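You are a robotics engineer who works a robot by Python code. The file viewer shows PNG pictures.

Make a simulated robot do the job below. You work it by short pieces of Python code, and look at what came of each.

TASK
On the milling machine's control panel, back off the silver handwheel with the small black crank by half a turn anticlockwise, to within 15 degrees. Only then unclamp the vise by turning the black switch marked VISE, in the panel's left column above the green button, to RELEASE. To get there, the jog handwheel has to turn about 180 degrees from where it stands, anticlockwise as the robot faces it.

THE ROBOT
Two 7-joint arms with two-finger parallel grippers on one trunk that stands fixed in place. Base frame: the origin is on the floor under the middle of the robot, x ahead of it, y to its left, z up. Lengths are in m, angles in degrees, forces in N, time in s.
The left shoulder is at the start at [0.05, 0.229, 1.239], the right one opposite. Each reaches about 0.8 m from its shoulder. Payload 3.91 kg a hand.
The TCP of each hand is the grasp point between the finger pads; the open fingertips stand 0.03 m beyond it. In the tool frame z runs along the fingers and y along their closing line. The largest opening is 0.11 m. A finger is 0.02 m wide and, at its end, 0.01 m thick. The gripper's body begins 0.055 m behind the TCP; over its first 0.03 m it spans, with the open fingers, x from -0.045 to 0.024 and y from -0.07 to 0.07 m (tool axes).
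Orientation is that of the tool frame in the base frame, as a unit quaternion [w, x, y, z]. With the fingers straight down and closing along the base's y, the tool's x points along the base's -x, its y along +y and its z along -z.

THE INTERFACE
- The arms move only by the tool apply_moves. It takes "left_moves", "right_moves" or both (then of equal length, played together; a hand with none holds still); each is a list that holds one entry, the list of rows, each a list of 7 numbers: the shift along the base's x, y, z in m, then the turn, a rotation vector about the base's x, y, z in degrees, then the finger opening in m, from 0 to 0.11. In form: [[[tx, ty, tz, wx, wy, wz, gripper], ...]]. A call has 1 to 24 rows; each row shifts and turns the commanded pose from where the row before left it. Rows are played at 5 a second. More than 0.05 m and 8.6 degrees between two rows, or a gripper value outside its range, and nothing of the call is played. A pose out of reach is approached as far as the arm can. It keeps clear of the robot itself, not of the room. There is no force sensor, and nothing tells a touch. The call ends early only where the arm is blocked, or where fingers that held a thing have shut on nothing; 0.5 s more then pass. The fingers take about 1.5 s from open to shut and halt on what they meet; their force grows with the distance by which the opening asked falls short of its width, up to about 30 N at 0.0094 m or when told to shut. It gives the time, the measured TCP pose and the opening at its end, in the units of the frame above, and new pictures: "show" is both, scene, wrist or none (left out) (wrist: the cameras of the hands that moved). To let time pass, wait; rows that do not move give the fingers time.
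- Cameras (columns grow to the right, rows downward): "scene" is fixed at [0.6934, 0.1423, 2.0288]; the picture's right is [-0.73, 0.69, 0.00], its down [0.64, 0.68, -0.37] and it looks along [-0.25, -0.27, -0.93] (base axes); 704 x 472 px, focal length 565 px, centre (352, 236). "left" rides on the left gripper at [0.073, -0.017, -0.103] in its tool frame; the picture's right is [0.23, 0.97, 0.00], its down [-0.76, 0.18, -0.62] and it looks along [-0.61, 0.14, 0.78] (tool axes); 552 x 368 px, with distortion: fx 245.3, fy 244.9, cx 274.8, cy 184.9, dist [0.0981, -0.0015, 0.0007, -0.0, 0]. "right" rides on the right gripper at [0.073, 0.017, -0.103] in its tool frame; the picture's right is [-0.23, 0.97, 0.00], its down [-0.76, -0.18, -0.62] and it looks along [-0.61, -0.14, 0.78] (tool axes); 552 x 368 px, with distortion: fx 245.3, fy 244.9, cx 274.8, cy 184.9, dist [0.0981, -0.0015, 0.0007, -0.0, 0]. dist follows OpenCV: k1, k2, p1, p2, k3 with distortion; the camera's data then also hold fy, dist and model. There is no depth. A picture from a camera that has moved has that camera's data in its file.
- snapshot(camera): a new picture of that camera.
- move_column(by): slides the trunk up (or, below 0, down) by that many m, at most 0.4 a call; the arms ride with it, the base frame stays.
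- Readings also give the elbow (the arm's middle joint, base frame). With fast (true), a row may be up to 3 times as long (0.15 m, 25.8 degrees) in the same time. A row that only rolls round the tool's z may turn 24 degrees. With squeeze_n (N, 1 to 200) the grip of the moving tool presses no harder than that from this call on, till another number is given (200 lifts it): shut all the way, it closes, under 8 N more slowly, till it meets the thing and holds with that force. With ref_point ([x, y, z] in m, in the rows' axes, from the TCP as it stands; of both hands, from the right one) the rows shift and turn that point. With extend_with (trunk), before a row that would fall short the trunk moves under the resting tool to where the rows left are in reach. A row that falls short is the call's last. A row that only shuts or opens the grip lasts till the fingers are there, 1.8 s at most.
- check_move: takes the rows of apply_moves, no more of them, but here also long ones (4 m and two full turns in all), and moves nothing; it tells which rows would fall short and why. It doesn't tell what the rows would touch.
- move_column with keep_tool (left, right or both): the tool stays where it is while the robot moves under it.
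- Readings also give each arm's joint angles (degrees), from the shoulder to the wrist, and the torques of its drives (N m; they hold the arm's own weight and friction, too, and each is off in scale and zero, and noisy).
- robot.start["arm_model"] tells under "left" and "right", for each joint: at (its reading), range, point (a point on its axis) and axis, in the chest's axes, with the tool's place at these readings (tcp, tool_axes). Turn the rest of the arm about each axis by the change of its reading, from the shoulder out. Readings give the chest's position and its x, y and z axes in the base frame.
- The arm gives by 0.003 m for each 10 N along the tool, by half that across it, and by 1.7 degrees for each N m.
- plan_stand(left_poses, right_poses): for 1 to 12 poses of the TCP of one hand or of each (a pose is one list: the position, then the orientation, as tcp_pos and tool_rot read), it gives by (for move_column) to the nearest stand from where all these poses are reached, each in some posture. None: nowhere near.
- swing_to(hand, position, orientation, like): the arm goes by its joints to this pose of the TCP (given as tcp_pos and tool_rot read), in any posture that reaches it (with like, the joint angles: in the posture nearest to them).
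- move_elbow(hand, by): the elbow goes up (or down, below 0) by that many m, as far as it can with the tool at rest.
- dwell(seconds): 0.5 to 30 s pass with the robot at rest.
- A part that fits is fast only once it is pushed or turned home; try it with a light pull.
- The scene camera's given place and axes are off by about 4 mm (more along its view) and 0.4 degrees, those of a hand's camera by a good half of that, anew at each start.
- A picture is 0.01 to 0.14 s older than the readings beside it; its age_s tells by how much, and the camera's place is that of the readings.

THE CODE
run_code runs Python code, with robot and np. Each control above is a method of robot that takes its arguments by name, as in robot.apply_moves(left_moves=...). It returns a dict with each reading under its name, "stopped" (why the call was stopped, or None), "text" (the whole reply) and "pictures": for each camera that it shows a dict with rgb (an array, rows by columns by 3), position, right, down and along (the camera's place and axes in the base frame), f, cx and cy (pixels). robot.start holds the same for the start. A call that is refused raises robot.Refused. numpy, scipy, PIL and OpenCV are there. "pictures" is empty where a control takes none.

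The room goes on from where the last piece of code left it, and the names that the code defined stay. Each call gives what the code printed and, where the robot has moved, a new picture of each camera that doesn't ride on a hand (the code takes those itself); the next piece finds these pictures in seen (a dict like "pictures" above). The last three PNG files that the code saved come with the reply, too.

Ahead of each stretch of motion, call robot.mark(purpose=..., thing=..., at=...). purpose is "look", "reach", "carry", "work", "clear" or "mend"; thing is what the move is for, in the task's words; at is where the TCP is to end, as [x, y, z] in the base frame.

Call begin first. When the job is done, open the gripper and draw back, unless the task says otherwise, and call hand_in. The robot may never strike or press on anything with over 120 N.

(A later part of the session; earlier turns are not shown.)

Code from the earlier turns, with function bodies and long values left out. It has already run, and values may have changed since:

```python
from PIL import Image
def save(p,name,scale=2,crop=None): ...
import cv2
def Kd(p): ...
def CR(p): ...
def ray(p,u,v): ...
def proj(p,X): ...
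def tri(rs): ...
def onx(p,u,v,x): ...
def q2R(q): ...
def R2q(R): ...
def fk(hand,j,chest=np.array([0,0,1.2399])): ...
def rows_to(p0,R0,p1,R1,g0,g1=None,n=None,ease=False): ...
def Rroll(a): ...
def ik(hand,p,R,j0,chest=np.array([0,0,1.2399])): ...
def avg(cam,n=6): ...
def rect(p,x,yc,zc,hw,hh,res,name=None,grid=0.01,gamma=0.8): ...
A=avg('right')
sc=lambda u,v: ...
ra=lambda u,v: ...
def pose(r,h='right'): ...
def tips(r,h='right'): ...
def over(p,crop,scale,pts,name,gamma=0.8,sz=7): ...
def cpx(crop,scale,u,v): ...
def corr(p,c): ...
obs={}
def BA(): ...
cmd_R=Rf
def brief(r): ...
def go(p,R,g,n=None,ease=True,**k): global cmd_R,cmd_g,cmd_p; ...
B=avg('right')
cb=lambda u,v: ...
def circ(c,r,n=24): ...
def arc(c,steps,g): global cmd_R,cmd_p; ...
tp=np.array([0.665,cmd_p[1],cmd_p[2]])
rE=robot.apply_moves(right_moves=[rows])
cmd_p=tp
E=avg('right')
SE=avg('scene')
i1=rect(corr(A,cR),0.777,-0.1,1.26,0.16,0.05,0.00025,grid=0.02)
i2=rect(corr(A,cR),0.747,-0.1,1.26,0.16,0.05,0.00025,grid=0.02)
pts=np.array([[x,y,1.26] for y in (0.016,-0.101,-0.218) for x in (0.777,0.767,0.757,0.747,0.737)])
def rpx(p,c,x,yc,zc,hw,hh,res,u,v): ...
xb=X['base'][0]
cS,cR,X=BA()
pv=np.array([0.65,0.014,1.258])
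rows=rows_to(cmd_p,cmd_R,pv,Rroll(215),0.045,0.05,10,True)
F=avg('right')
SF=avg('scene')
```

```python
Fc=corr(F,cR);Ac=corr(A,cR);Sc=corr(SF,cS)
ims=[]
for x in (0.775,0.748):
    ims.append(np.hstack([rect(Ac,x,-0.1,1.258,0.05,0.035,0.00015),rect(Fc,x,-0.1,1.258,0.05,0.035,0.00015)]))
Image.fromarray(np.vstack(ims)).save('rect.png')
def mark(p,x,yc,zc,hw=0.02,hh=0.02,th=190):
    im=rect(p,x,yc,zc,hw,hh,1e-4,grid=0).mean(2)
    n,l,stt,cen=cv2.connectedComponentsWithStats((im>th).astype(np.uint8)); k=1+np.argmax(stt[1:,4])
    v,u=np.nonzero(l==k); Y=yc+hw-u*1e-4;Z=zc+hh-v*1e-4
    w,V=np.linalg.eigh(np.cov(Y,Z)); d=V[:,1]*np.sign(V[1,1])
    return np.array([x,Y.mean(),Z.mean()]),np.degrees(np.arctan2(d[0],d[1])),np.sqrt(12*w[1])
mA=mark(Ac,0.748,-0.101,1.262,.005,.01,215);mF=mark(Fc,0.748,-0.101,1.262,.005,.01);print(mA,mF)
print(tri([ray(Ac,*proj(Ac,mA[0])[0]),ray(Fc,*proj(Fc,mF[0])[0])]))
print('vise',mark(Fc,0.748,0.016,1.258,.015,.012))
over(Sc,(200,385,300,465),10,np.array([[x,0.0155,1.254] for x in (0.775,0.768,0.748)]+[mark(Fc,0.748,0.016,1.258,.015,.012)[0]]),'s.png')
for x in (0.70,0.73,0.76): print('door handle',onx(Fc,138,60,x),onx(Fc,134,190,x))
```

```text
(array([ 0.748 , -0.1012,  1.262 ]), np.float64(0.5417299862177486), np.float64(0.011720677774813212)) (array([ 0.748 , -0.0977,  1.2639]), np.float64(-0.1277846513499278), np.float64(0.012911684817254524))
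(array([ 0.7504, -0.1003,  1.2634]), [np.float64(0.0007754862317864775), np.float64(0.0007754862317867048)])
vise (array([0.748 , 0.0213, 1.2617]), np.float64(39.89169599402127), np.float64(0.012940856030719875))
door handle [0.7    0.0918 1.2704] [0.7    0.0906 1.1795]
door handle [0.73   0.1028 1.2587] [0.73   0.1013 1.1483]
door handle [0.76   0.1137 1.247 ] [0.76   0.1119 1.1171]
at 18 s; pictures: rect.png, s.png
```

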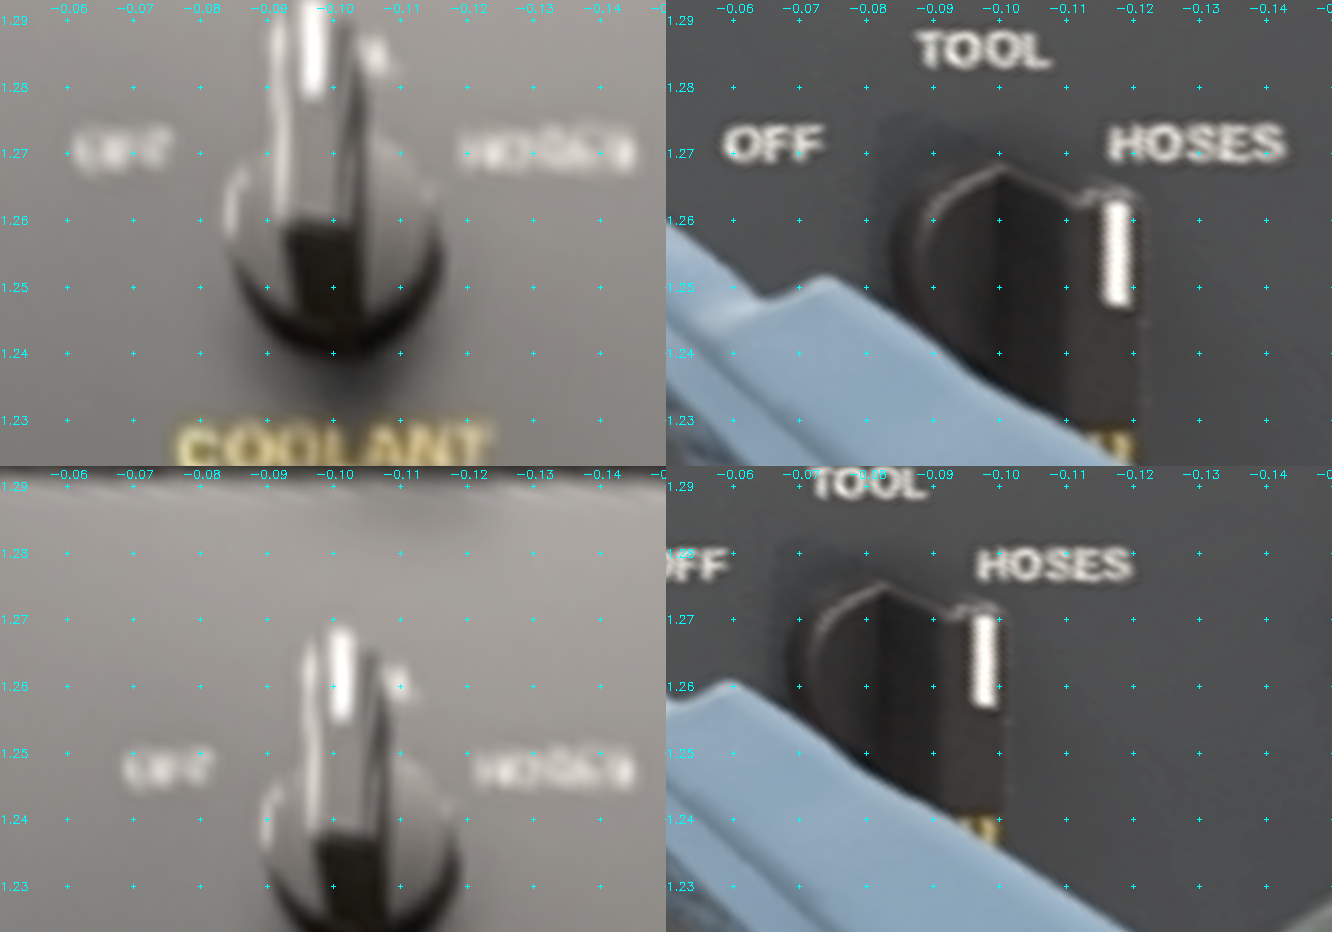

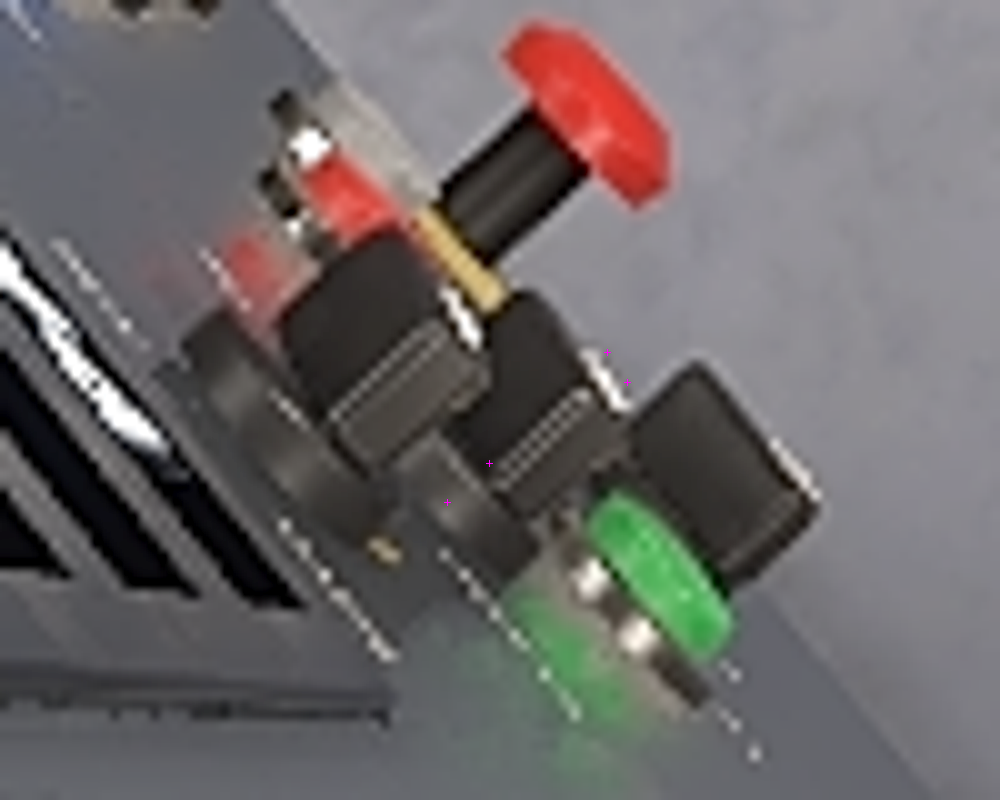

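```python
def flat(r): 
    o,d=r; o=o*[1,1,0]; d=d*[1,1,0]; return o,d/np.linalg.norm(d)
print('handle axis',tri([flat(ray(Fc,122,100)),flat(ray(Ac,1318/2.5,300/2.5))]))
print(mark(Fc,0.7505,0.016,1.258,.015,.012))
sv=np.array([0.736,0.0156,1.2545])
rows=rows_to(cmd_p,cmd_R,sv,Rroll(220),0.055,0.03,6,True)
print(robot.check_move(right_moves=[rows+[[0,0,0,8,0,0,.03]]*10])['text'])
```

```text
handle axis (array([0.7994, 0.1403, 0.    ]), [np.float64(2.7755575615628914e-16), np.float64(2.220446049250313e-16)])
(array([0.7505, 0.021 , 1.2608]), np.float64(39.85135517098646), np.float64(0.013120310054995265))
every row is in reach
at 18 s; pictures: scene
```

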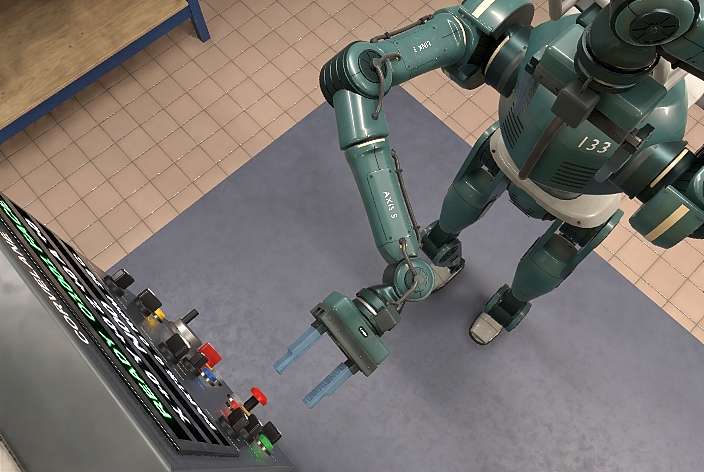

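```python
robot.mark(purpose="reach",thing="black switch marked VISE",at=[float(x) for x in sv])
rG=robot.apply_moves(right_moves=[rows+[[0,0,0,0,0,0,0.0]]],squeeze_n=25); cmd_p=sv.copy();cmd_R=Rroll(220);cmd_g=0; brief(rG)
G=avg('right');SG=avg('scene')
save(G,'r.png',2)
rect(corr(G,cR),0.7505,0.014,1.26,0.04,0.04,0.0001,'rect.png')
over(corr(SG,cS),(200,365,320,465),8,tips(rG),'s.png')
```

```text
t 20.3 stopped None [0.736  0.014  1.2551] rot err [ 0.13 -0.08  0.03] open 0.0109 
 j [107.8, -2.3, -121.1, 57.8, 20.9, -52.3, -110.5] 
 tq [15.42, 0.56, 4.06, -1.79, -0.48, -0.07, 0.15] [0.0014, -0.0004, 1.2393]
at 20 s; pictures: scene, r.png, rect.png, s.png
```

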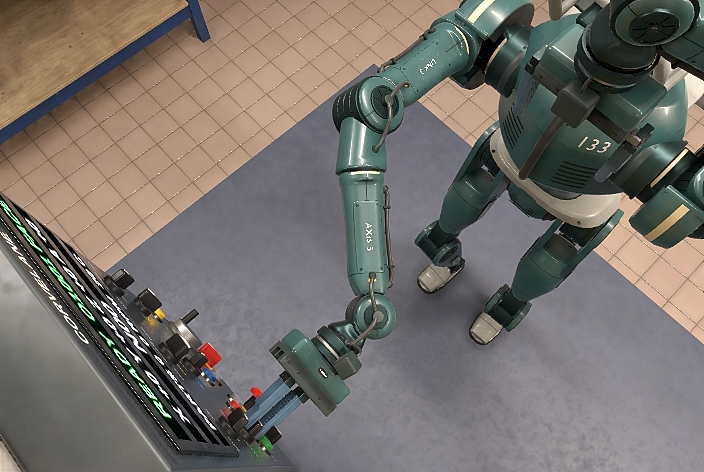

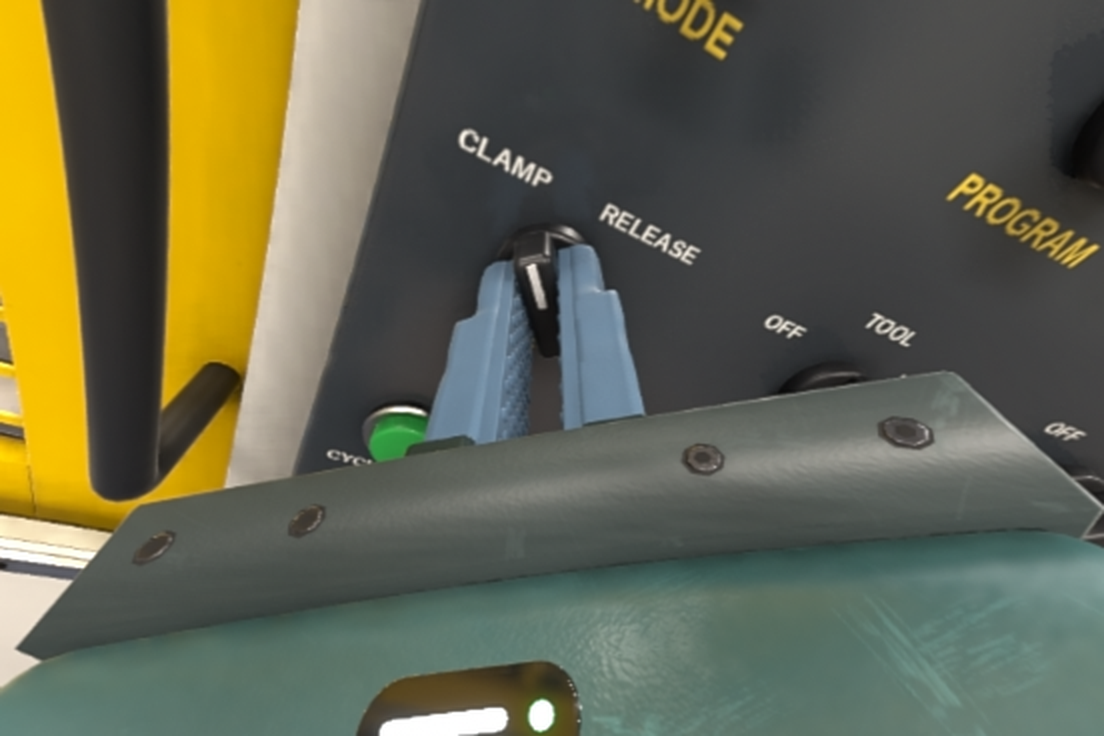

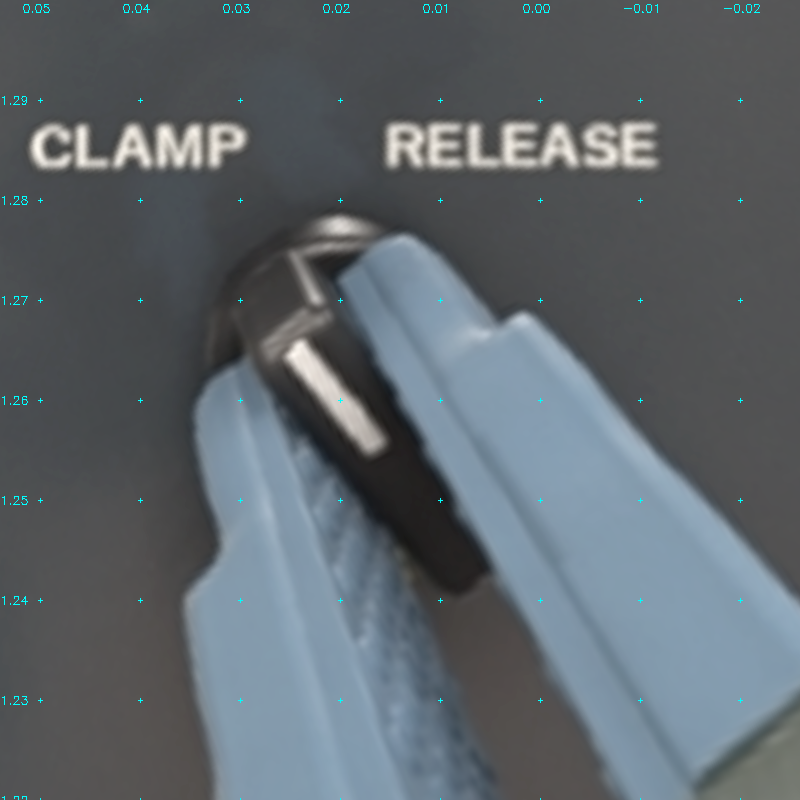

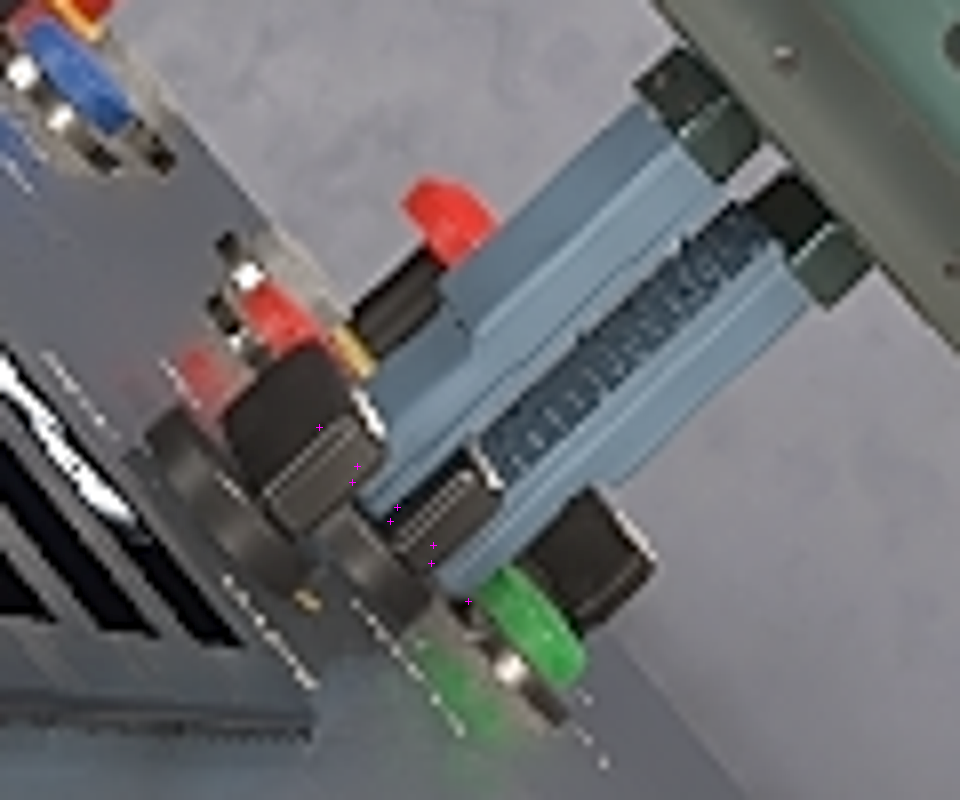

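```python
robot.mark(purpose="work",thing="black switch marked VISE, to RELEASE",at=[0.736,0.0152,1.2543])
rH=go([0.736,0.0152,1.2543],Rroll(140),0.0,n=12)
H=avg('right');SH=avg('scene')
save(H,'r.png',2)
rect(corr(H,cR),0.7505,0.014,1.26,0.04,0.04,0.0001,'rect.png')
print(mark(corr(H,cR),0.7505,0.012,1.258,.01,.01,170))
over(corr(SH,cS),(0,190,300,472),4,None,'s.png')
```

```text
t 23.2 stopped None [0.736  0.0136 1.2551] rot err [-0.05  0.05  0.1 ] open 0.0109 
 j [95.6, 2.0, -96.9, 57.8, 6.5, -55.4, -46.8] 
 tq [17.11, -1.14, 5.27, 0.07, -0.71, 0.6, 0.15] [0.0013, -0.0007, 1.2392]
(array([0.7505, 0.0085, 1.263 ]), np.float64(-40.52317090283545), np.float64(0.009066520436121953))
at 23 s; pictures: scene, r.png, rect.png, s.png
```

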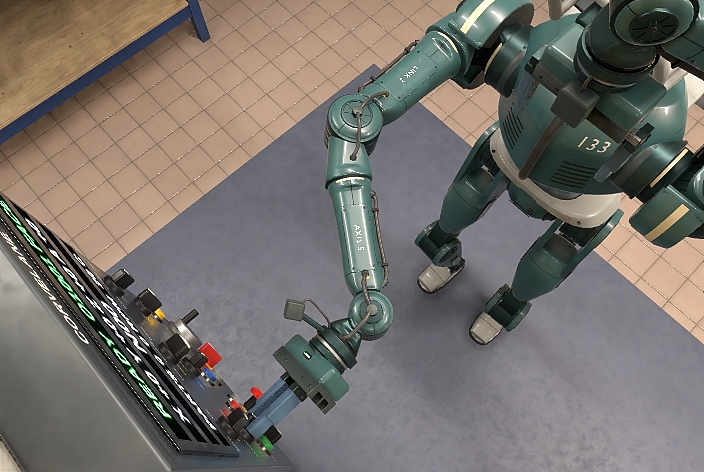

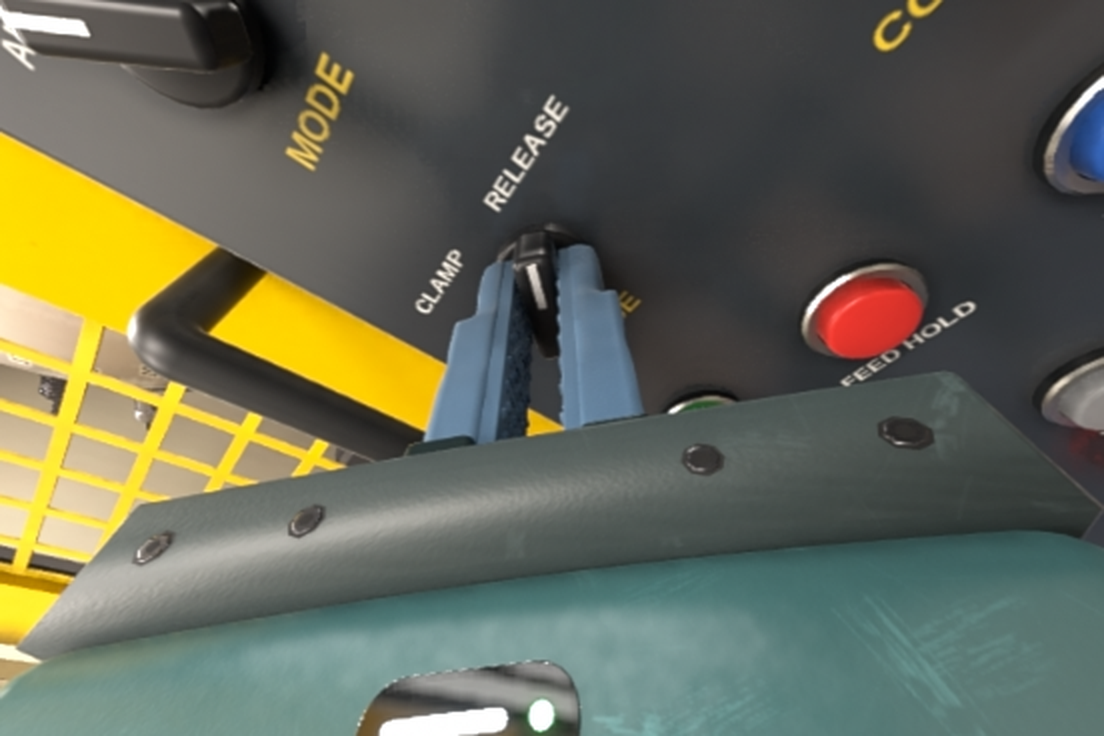

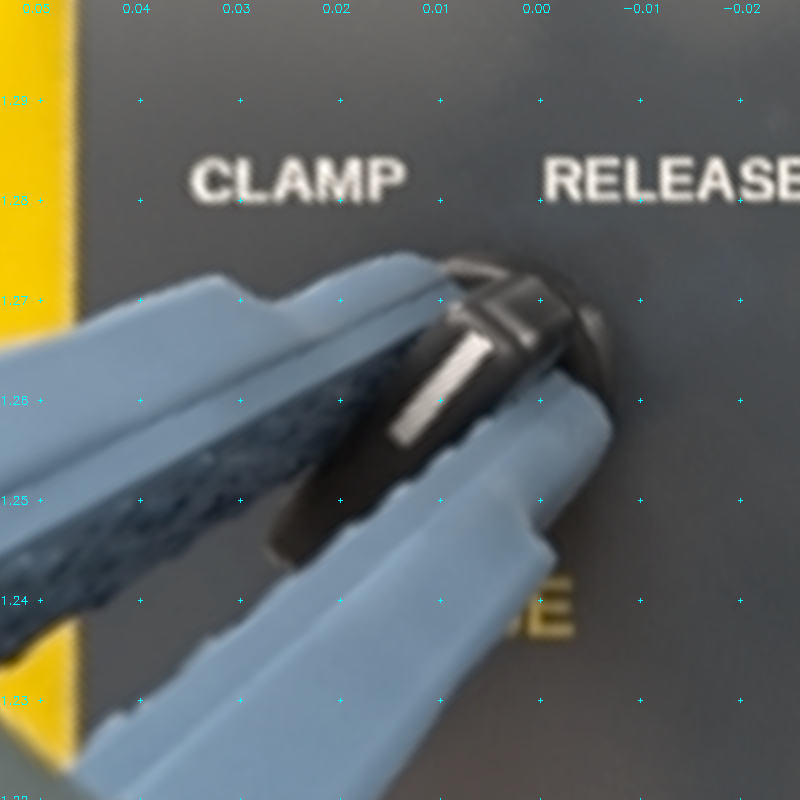

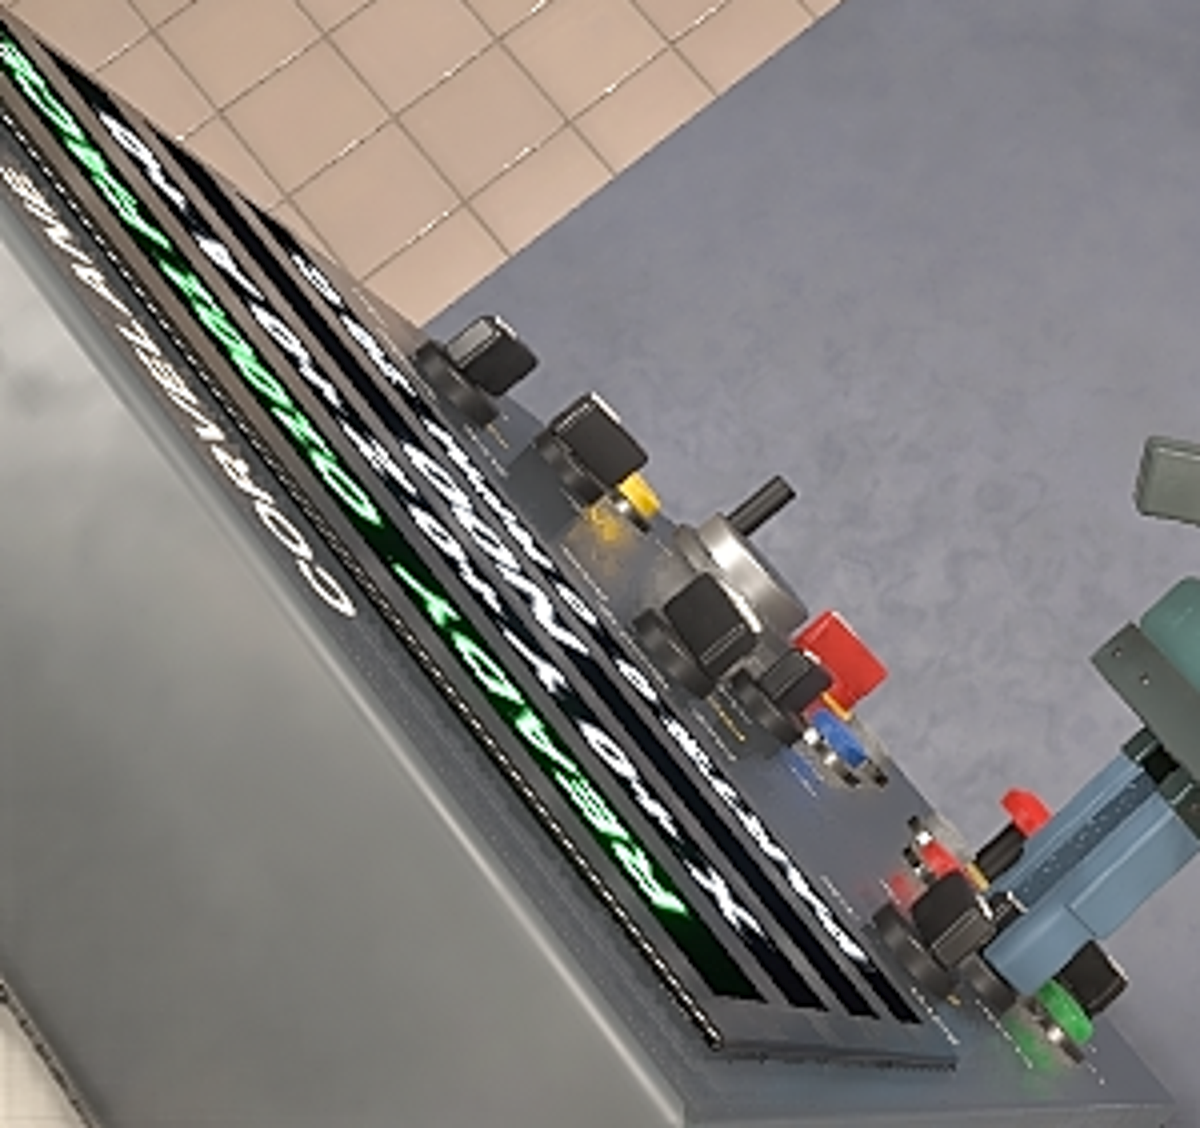

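```python
pe=np.array([0.57,0.0152,1.2543])
rows=[[0,0,0,0,0,0,0.04]]+rows_to(cmd_p,cmd_R,pe,cmd_R,0.04,0.09,7,True)
t=robot.check_move(right_moves=[rows])['text'];print(t)
if 'every row' in t:
    robot.mark(purpose="clear",thing="black switch marked VISE",at=[float(x) for x in pe])
    rI=robot.apply_moves(right_moves=[rows]);cmd_p=pe;cmd_g=0.09;brief(rI)
    I=avg('right');SI=avg('scene')
    save(I,'r.png',2)
    rect(corr(I,cR),0.765,-0.06,1.25,0.2,0.22,0.0005,'rect.png',0)
    print(mark(corr(I,cR),0.7505,0.011,1.26,.01,.01,160))
    over(corr(SI,cS),(100,255,300,465),5,np.array([X['tip'],X['tip2']]),'s.png')
```

```text
every row is in reach
t 25.6 stopped None [0.5717 0.0159 1.2559] rot err [ 0.2  -0.06  0.15] open 0.0902 
 j [98.1, 13.7, -95.4, 103.0, 6.8, -88.5, -44.7] 
 tq [14.41, -0.46, 6.07, -0.94, -0.85, -0.12, 0.03] [0.0014, -0.0003, 1.2392]
(array([0.7505, 0.0102, 1.2598]), np.float64(-39.10223380655606), np.float64(0.013222945770398174))
at 26 s; pictures: scene, r.png, rect.png, s.png
```

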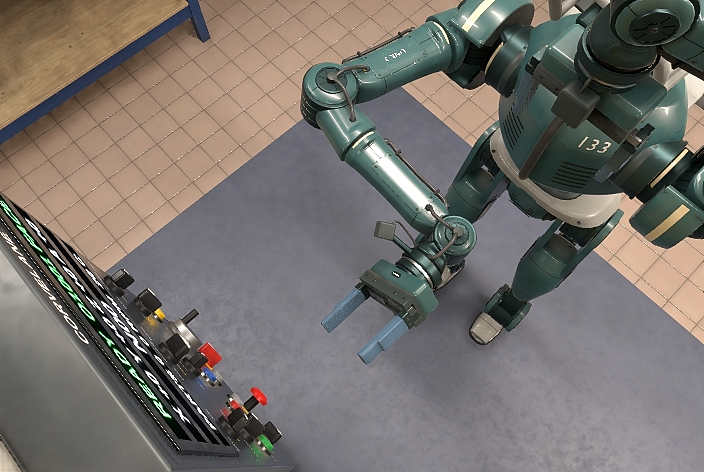

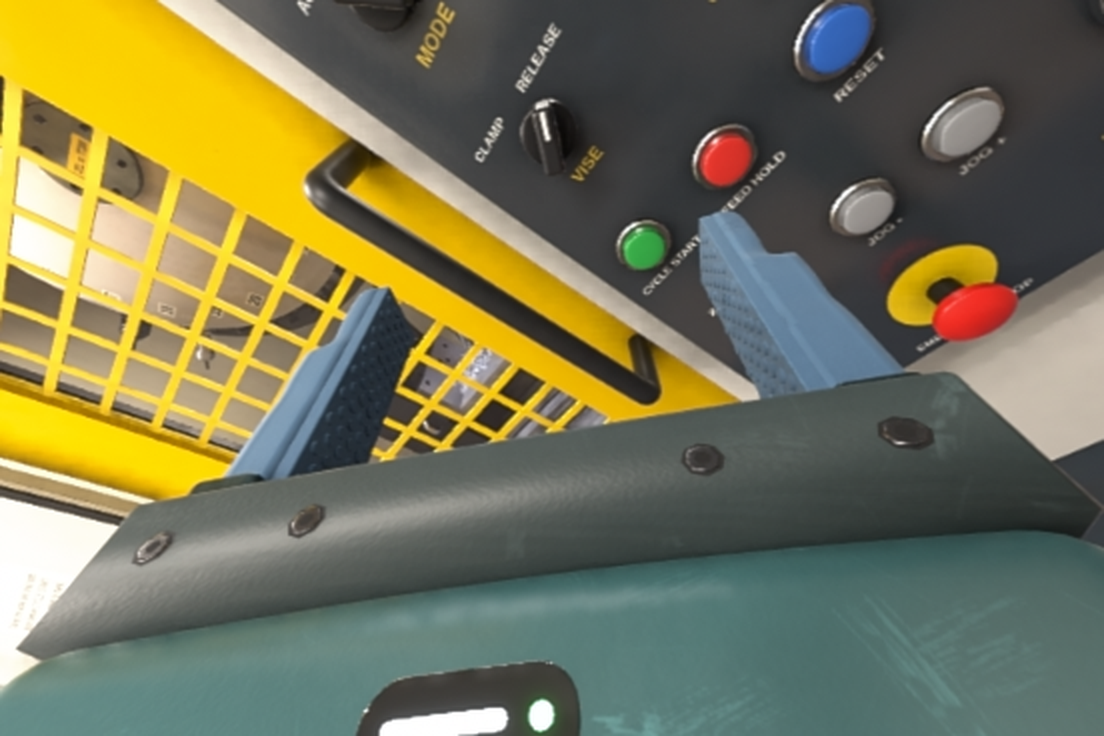

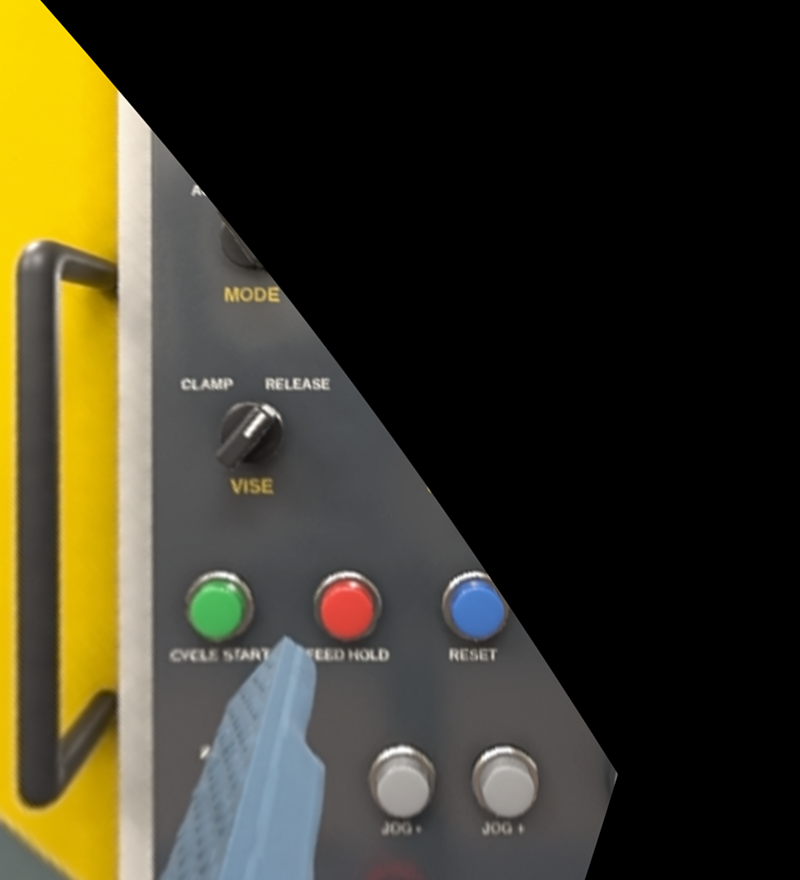

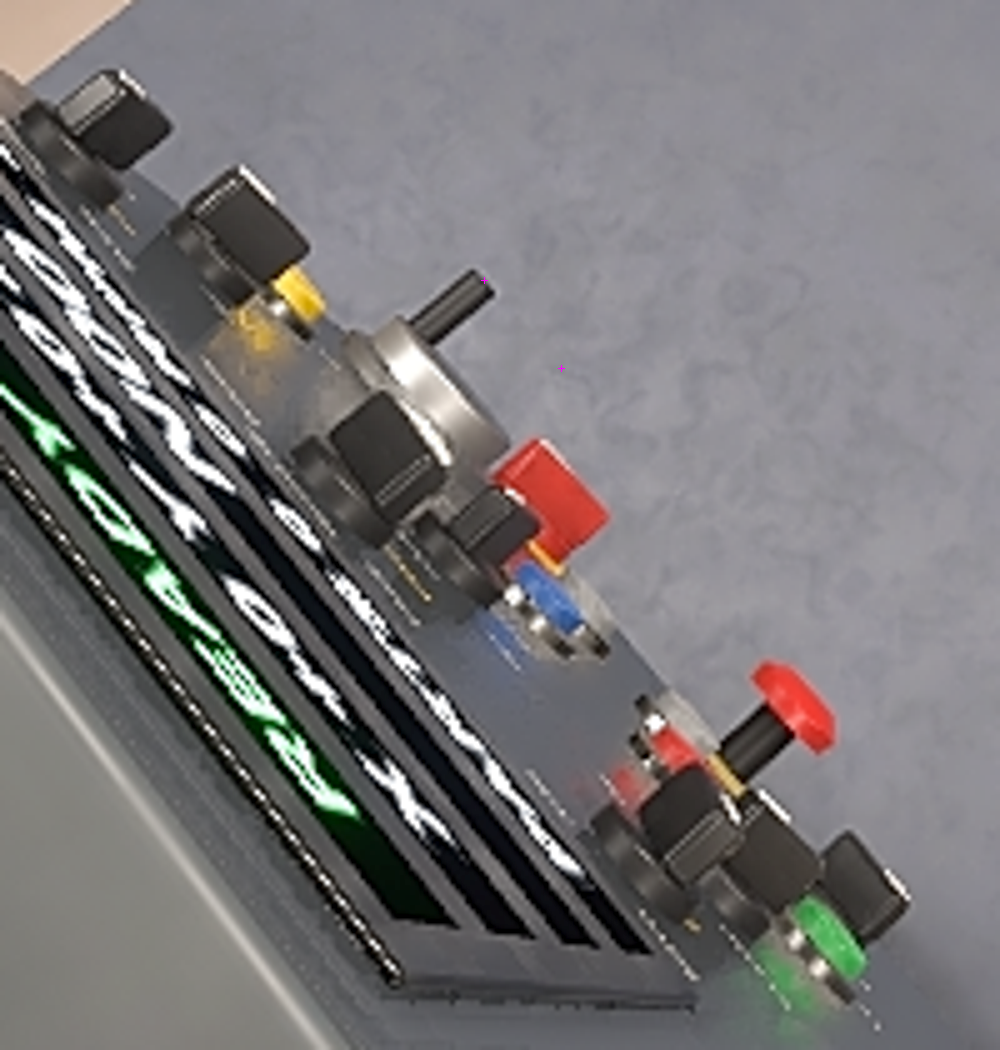

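Request:
hand_in()

```text
Handed in.
```

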